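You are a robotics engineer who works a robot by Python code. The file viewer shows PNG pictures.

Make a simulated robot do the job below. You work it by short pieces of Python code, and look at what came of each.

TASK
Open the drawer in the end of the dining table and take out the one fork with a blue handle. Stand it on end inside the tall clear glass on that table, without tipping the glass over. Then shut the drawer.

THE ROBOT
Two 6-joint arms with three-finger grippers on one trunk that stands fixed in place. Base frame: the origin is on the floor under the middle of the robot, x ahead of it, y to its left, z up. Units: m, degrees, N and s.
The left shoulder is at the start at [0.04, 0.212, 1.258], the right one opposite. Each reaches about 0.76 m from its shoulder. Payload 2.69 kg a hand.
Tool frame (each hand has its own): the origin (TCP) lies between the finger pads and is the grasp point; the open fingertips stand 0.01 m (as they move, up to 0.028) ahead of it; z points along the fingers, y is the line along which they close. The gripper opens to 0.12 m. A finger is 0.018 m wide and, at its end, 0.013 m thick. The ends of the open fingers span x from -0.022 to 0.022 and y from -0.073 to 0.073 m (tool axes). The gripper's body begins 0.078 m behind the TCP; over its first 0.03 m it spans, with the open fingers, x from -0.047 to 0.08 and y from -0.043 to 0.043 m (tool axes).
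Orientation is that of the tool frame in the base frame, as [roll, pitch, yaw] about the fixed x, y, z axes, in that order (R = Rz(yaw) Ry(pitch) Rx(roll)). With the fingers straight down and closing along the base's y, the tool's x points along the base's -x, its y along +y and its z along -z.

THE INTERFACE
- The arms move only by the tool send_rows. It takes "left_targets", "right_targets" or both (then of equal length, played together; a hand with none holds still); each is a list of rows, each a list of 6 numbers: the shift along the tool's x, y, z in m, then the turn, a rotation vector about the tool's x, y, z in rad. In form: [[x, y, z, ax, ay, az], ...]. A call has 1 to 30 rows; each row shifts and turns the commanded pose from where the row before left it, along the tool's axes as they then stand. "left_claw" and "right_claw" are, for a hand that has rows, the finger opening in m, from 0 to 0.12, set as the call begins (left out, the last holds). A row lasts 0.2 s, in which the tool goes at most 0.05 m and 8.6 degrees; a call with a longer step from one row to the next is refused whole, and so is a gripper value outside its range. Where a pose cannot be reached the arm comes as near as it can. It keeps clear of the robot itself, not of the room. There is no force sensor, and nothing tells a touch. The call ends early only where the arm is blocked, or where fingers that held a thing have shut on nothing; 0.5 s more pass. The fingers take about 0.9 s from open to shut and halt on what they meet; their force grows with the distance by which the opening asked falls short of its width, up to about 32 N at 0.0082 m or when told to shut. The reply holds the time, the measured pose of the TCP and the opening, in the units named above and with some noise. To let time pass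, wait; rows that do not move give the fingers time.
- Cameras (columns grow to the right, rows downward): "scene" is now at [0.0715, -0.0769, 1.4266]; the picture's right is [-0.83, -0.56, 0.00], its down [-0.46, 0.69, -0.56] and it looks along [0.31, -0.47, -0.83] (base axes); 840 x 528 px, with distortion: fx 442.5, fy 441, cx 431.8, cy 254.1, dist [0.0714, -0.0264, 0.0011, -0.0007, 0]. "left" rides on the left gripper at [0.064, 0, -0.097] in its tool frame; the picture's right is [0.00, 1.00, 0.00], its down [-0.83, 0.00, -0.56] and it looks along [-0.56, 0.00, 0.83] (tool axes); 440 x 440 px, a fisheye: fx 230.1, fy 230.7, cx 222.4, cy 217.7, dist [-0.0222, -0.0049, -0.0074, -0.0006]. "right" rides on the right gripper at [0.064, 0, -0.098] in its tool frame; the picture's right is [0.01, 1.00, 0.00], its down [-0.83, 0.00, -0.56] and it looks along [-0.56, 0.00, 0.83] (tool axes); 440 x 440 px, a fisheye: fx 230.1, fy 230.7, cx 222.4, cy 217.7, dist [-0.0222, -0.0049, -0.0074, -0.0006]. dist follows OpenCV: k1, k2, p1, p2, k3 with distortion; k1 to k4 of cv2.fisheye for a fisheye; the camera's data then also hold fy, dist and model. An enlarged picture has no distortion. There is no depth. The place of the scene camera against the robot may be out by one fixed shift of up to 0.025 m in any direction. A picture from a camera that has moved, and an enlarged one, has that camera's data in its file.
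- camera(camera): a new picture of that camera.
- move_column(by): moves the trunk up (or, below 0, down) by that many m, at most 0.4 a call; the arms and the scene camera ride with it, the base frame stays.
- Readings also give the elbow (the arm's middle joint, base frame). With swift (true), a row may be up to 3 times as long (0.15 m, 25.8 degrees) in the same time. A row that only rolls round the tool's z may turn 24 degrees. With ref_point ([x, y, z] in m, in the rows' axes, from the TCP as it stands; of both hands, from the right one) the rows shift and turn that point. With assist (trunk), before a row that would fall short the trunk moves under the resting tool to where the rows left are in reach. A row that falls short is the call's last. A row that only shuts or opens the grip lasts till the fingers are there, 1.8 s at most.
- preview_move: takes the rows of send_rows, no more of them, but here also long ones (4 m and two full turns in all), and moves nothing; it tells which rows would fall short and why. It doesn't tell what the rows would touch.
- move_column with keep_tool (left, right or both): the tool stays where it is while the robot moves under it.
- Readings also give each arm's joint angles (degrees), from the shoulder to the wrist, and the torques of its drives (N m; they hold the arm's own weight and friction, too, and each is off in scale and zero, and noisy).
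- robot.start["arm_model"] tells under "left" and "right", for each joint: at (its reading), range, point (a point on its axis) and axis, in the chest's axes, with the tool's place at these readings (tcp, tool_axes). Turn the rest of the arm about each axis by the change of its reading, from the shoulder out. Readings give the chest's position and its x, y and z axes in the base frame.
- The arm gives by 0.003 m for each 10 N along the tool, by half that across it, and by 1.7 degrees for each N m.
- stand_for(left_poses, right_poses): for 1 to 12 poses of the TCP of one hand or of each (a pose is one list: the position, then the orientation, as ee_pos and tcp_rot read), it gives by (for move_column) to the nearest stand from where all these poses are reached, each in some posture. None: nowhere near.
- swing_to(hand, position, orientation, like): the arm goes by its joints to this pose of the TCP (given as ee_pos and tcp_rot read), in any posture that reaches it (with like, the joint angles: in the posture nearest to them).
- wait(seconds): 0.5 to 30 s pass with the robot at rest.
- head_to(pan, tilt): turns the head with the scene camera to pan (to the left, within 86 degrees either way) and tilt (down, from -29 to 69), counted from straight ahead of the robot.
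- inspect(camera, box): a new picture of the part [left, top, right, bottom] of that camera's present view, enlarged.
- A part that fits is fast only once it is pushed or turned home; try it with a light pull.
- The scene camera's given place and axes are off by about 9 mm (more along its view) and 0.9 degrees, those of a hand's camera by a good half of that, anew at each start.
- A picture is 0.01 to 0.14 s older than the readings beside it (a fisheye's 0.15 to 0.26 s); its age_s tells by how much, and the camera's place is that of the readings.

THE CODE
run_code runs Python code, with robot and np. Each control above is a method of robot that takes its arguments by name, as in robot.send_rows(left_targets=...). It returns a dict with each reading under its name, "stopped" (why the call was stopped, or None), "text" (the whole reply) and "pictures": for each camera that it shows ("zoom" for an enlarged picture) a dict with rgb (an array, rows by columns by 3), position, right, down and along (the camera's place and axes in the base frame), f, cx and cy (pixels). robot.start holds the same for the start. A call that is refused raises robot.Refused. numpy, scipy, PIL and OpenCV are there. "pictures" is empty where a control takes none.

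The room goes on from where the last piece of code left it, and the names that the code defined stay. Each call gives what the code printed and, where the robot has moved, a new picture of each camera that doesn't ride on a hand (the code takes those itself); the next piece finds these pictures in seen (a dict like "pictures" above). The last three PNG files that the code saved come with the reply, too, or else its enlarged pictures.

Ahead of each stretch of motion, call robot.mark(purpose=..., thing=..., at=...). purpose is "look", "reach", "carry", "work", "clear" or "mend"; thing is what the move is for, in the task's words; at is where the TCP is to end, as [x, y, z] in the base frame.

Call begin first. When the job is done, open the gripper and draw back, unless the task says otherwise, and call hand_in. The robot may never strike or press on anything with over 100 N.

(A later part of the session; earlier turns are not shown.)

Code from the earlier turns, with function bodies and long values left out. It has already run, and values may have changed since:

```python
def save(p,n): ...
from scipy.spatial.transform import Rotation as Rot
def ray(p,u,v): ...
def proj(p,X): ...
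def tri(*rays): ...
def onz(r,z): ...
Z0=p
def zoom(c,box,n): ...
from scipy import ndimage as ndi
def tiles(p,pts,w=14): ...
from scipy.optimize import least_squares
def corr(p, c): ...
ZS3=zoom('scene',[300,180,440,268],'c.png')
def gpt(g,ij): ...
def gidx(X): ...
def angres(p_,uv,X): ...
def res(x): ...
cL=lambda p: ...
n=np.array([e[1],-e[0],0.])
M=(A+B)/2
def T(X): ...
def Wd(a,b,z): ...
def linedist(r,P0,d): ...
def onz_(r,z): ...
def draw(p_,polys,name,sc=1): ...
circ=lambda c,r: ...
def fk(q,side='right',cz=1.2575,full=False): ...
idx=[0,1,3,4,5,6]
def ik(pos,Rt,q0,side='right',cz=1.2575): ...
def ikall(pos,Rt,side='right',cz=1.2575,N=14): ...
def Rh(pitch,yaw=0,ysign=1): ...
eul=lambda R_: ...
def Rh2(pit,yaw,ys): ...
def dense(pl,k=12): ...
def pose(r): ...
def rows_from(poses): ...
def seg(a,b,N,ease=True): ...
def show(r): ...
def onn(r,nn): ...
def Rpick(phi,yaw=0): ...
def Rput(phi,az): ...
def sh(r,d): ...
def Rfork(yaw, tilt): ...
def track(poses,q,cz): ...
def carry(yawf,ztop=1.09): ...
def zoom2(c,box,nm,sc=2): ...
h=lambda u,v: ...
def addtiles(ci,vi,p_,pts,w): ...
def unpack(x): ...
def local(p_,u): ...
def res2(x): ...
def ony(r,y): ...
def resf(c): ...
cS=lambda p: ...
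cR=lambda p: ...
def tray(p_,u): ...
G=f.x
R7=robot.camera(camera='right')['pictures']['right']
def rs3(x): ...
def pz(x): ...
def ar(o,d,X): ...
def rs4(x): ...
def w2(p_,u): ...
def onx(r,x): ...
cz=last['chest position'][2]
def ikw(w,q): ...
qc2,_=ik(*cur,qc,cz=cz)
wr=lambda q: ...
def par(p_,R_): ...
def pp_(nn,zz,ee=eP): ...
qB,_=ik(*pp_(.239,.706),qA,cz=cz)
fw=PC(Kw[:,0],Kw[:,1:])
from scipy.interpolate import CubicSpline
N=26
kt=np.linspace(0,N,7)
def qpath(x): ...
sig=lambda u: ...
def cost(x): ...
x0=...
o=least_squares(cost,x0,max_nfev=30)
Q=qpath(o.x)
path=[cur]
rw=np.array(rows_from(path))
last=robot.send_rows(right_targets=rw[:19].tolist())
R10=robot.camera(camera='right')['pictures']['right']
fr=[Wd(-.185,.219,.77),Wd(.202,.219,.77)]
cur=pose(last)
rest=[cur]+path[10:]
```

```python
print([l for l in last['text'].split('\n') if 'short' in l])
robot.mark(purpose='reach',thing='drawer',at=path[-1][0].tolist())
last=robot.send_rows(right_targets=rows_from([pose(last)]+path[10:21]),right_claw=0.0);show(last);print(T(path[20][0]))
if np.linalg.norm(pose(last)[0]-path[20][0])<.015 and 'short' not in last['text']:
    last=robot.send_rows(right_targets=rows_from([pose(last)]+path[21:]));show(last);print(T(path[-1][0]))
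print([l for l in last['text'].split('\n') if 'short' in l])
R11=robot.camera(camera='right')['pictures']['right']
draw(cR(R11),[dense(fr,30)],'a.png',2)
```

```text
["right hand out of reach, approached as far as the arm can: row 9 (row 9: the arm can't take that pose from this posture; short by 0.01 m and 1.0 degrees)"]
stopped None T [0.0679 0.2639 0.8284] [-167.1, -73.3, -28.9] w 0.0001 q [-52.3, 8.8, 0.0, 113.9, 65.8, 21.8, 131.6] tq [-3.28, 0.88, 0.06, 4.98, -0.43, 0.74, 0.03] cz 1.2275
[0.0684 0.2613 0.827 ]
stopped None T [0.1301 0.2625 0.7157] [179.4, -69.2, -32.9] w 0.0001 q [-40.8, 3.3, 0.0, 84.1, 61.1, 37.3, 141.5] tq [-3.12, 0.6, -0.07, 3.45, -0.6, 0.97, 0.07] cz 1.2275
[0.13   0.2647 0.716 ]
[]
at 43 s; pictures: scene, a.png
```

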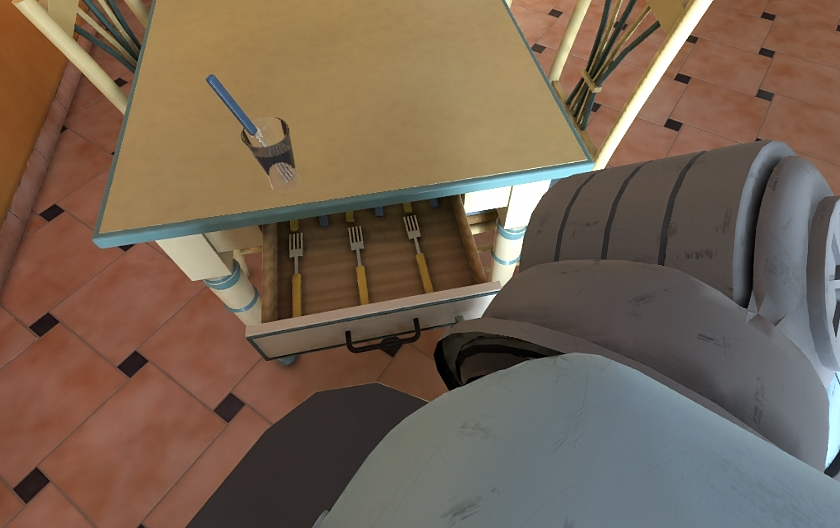

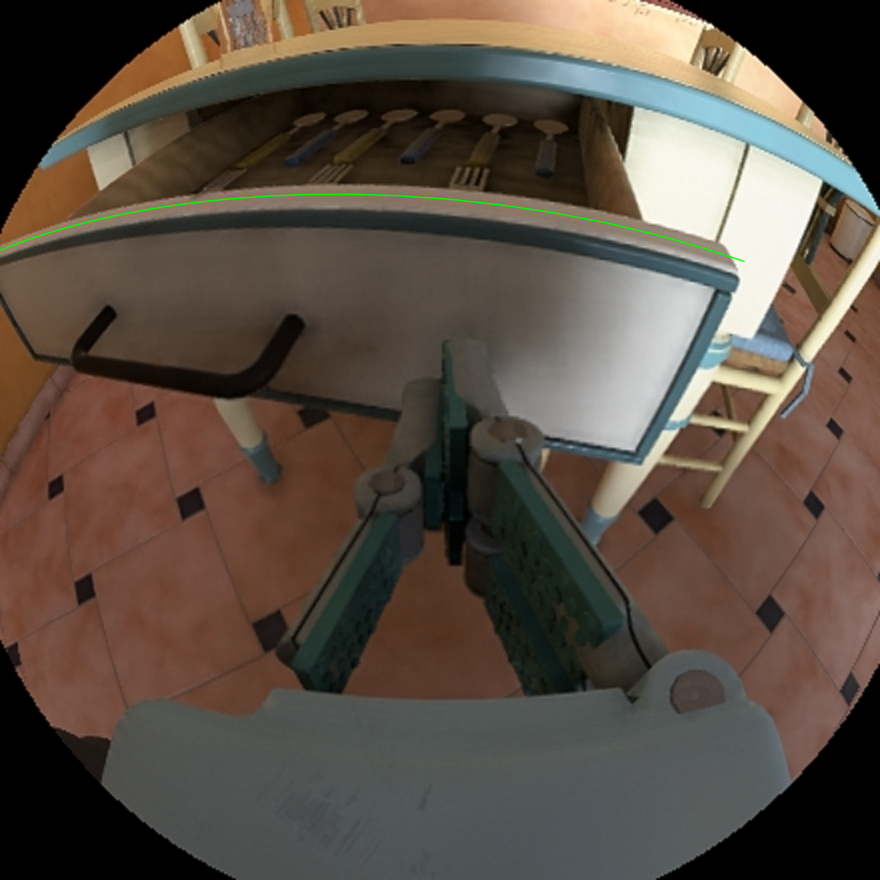

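```python
cur=pose(last);dist=T(cur[0])[1]-.018
N=18;t=np.arange(1,N+1)/N;s_=0.25*t+0.75*(0.5-0.5*np.cos(np.pi*t))
pth=[cur]+[(cur[0]-n*dist*a,cur[1]) for a in s_]
pv=robot.preview_move(right_targets=rows_from(pth+[(pth[-1][0]-.02*n,cur[1])]))['text'];print(pv)
if pv.startswith('every'):
    robot.mark(purpose='work',thing='drawer',at=(pth[-1][0]-.014*n).tolist())
    last=robot.send_rows(right_targets=rows_from(pth));show(last)
R12=robot.camera(camera='right')['pictures']['right']
draw(cR(R12),[],'a.png',2)
ZS18=zoom2('scene',[220,160,480,290],'b.png',1)
```

```text
every row is in reach
stopped None T [0.1321 0.019  0.7152] [179.3, -68.9, -33.0] w 0.0001 q [-9.0, 25.5, 0.0, 56.5, 76.0, 22.2, 144.8] tq [4.96, 8.8, 0.01, 3.26, -0.24, 1.48, 0.04] cz 1.2265
at 47 s; pictures: scene, a.png, b.png
```

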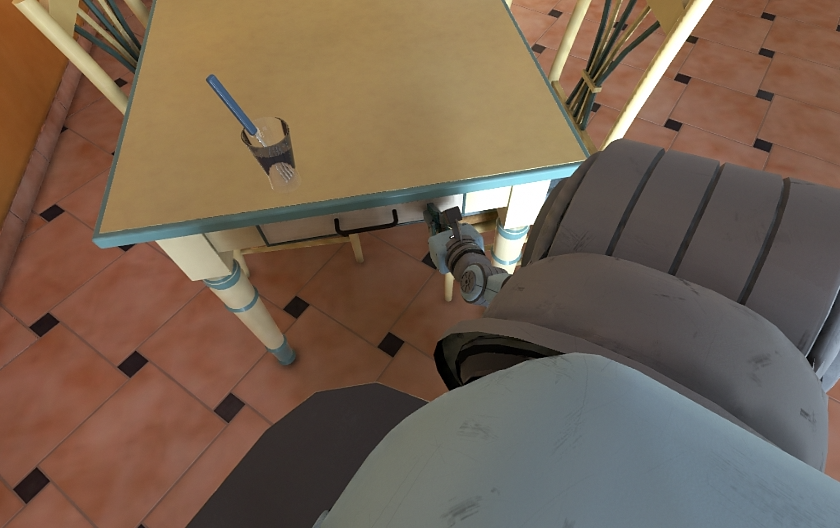

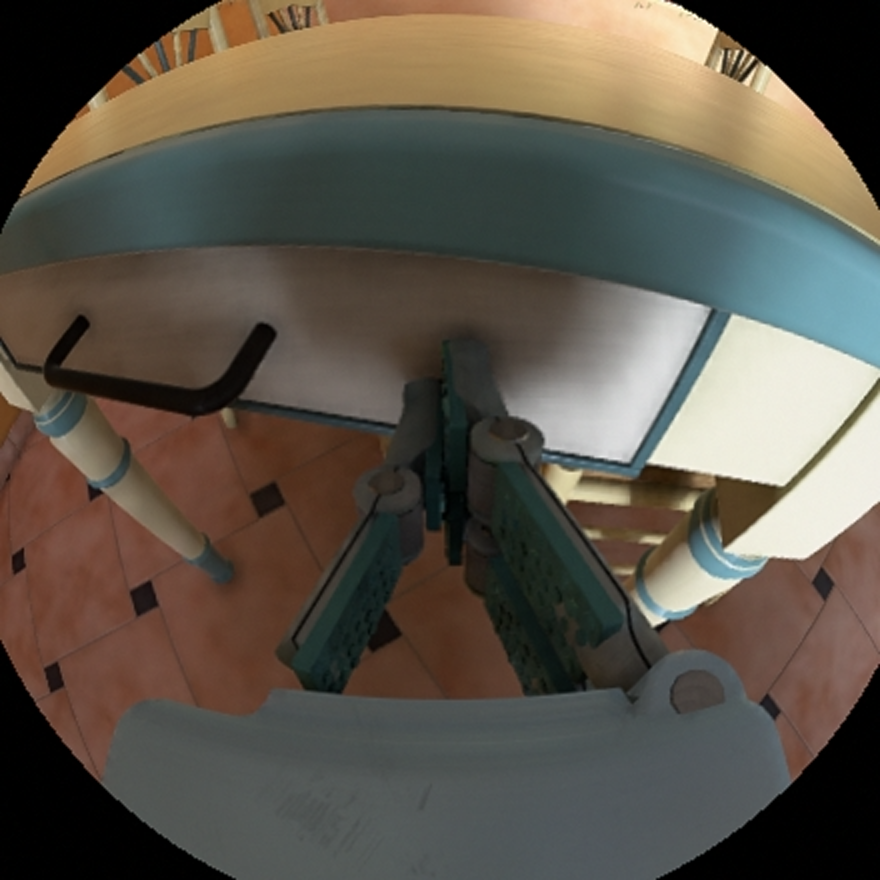

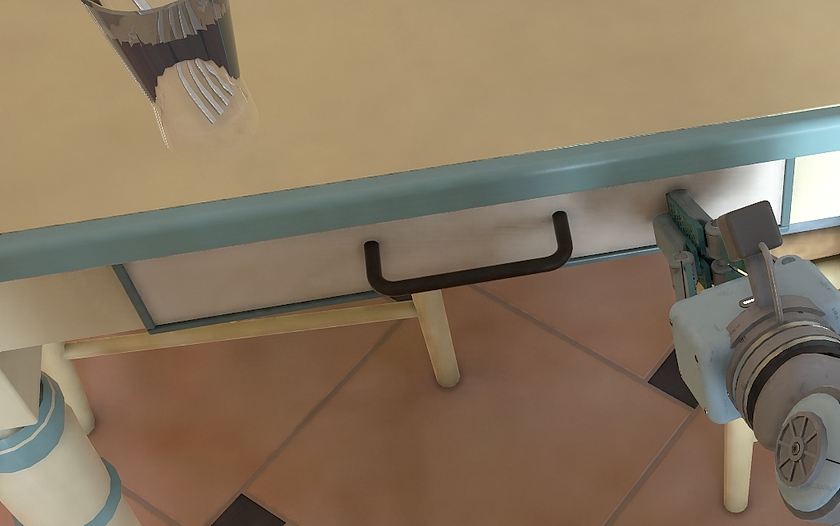

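```python
def barn(p_):
    # n of the bar's centre line (darkest band) less n of the yellow top's edge
    q=cS(p_);g=p_['rgb'].astype(float);out=[];ed=[]
    for ee in np.linspace(-.02,.03,6):
        ns=np.arange(-.02,.04,.0002);uv=np.array([proj(q,Wd(ee,a,.719)) for a in ns])
        v=ndi.map_coordinates(g[...,1],[uv[:,1],uv[:,0]],order=1);m=v<v.min()+14
        lab,_=ndi.label(m);m=lab==lab[np.argmin(ndi.uniform_filter1d(v,30))];out.append((ns[m].min()+ns[m].max())/2)
        ns=np.arange(-.01,.018,.0002);uv=np.array([proj(q,Wd(ee,a,.7977)) for a in ns])
        v=ndi.map_coordinates(g[...,0]-g[...,2],[uv[:,1],uv[:,0]],order=1);ed.append(ns[np.argmax(v<(v[0]+v[-1])/2)])
    return np.median(out),np.median(ed),np.median(out)-np.median(ed)
ZS19=zoom2('scene',[300,175,440,263],'a.png',1)
b0=barn(ZS3);b1=barn(ZS19);print(b0,barn(Z0),b1,'gap',b1[2]-b0[2])
```

```text
(np.float64(0.0064499999999998395), np.float64(0.007800000000000045), np.float64(-0.0013500000000002052)) (np.float64(0.006199999999999841), np.float64(0.007600000000000046), np.float64(-0.001400000000000205)) (np.float64(0.022299999999999744), np.float64(0.008000000000000047), np.float64(0.014299999999999697)) gap 0.0156499999999999
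at 47 s; pictures: a.png
```

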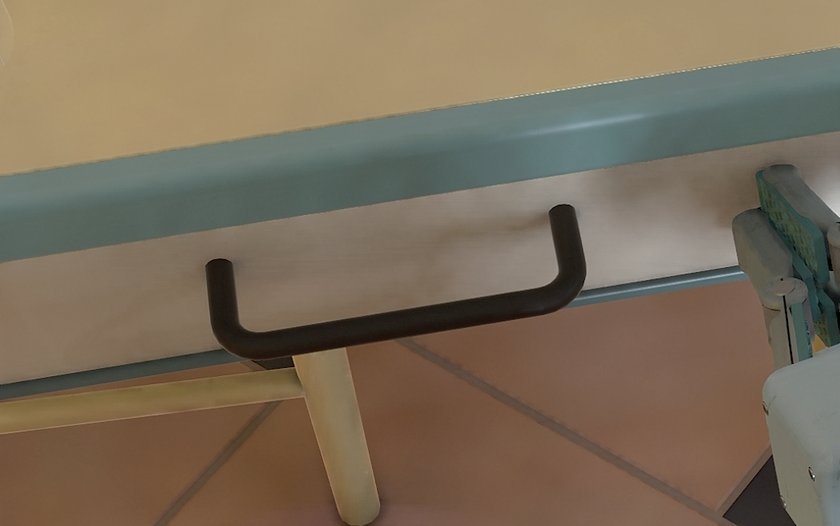

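```python
cur=pose(last)
robot.mark(purpose='work',thing='drawer',at=(cur[0]-.0172*n).tolist())
last=robot.send_rows(right_targets=rows_from([cur]+seg(cur,(cur[0]-.0172*n,cur[1]),4)));show(last)
ZS20=zoom2('scene',[300,175,440,263],'a.png',1);print('gap',barn(ZS20)[2]-b0[2])
ZS21=zoom2('scene',[220,160,500,290],'b.png',1)
```

```text
stopped None T [0.132  0.003  0.7163] [179.4, -68.9, -33.0] w 0.0001 q [-5.4, 26.2, 0.0, 51.4, 69.6, 21.2, 151.3] tq [5.98, 9.52, 0.01, 2.98, -0.12, 1.53, 0.05] cz 1.2265
gap -0.00015000000000000256
at 48 s; pictures: scene, a.png, b.png
```

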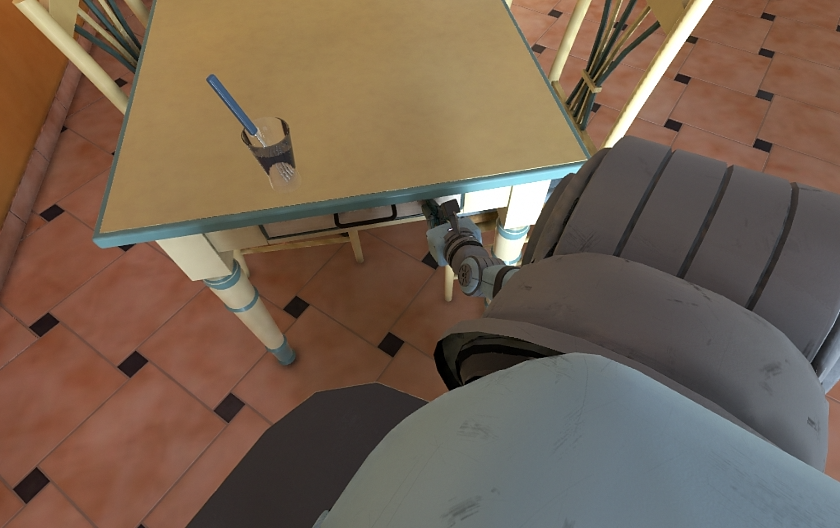

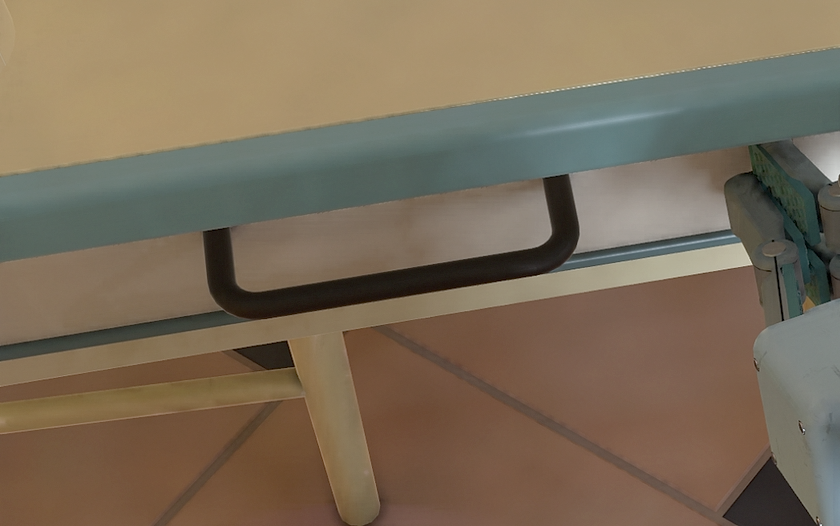

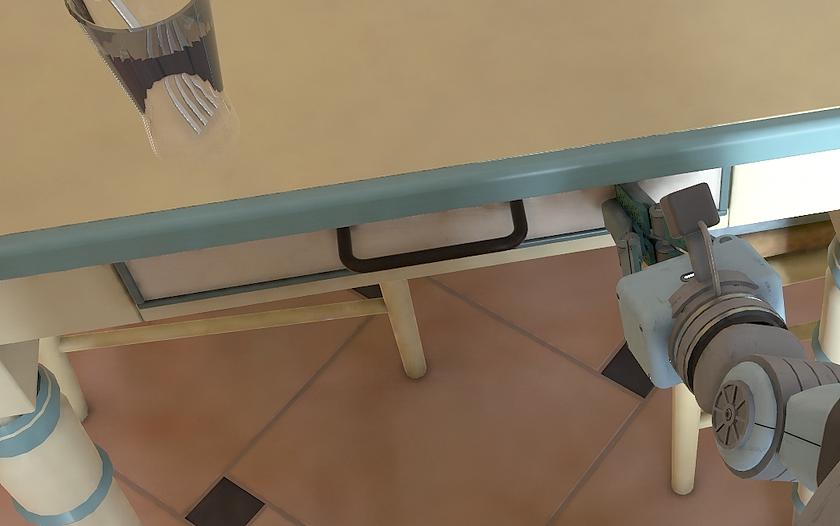

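```python
cur=pose(last);mid=(cur[0]+.05*n,cur[1]);fin=(cur[0]+.15*n+[0,0,.03],cur[1])
robot.mark(purpose='clear',thing='drawer',at=fin[0].tolist())
last=robot.send_rows(right_targets=rows_from([cur]+seg(cur,mid,2,False)))
cur=pose(last)
last=robot.send_rows(right_targets=rows_from([cur]+seg(cur,fin,5)),right_claw=0.12);show(last)
ZS22=zoom2('scene',[300,175,440,263],'a.png',1);print('gap',barn(ZS22)[2]-b0[2])
ZS23=zoom2('scene',[180,60,400,200],'b.png',1)
R13=robot.camera(camera='right')['pictures']['right'];draw(R13,[],'c.png',2)
```

```text
stopped None T [0.1325 0.1519 0.7476] [-180.0, -69.1, -33.6] w 0.1201 q [-34.2, 18.1, 0.0, 90.4, 93.6, 32.5, 120.4] tq [-0.22, 3.49, 0.02, 3.68, -0.59, 0.57, -0.06] cz 1.2265
gap -0.00020000000000000226
at 51 s; pictures: scene, a.png, b.png, c.png
```

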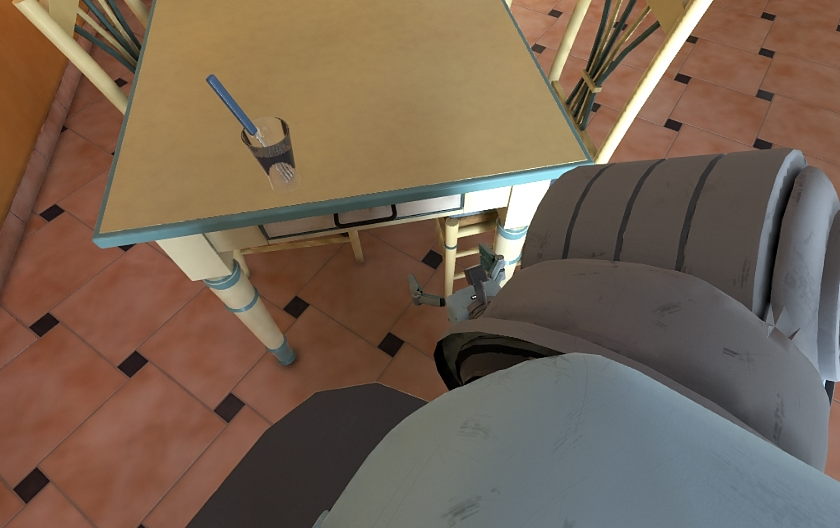

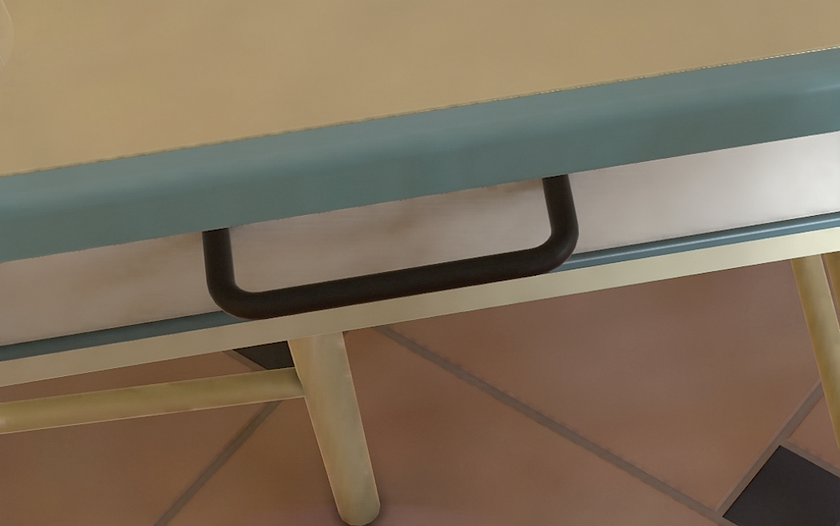

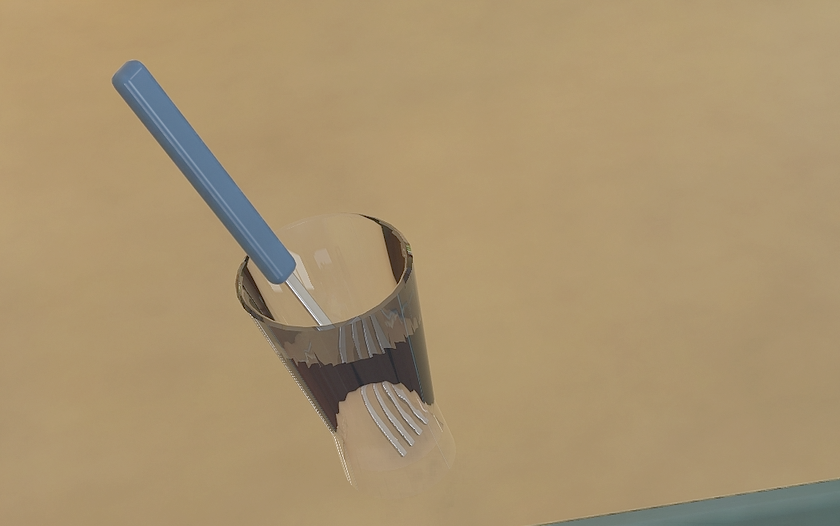

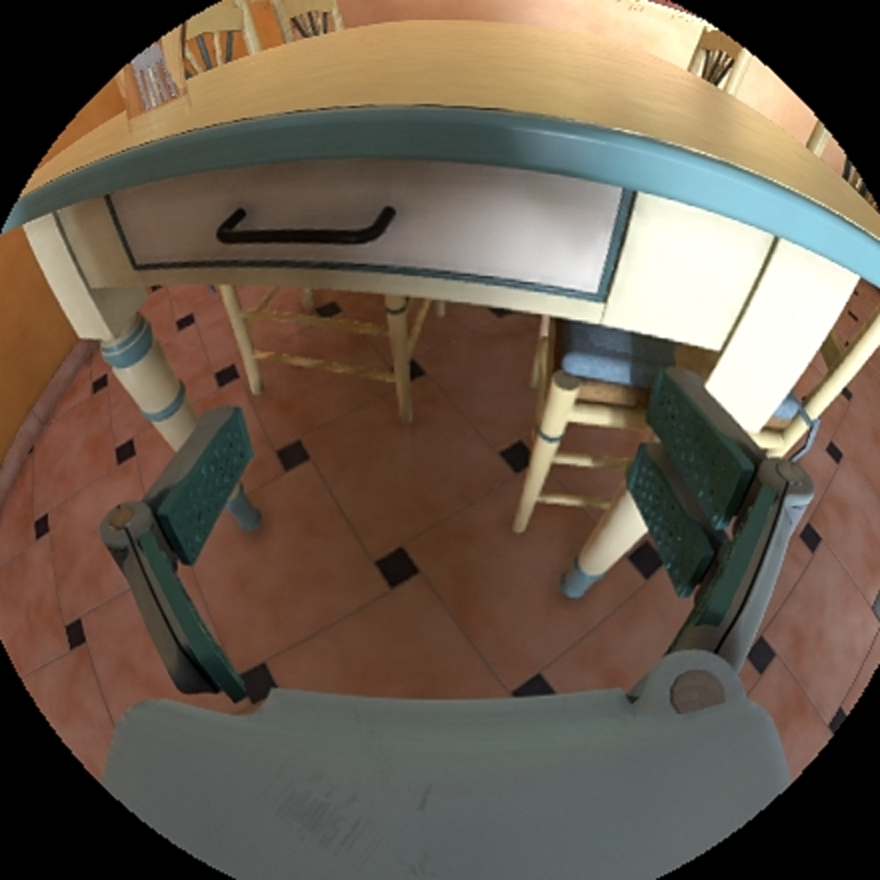

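Request:
hand_in()

```text
Handed in.
```

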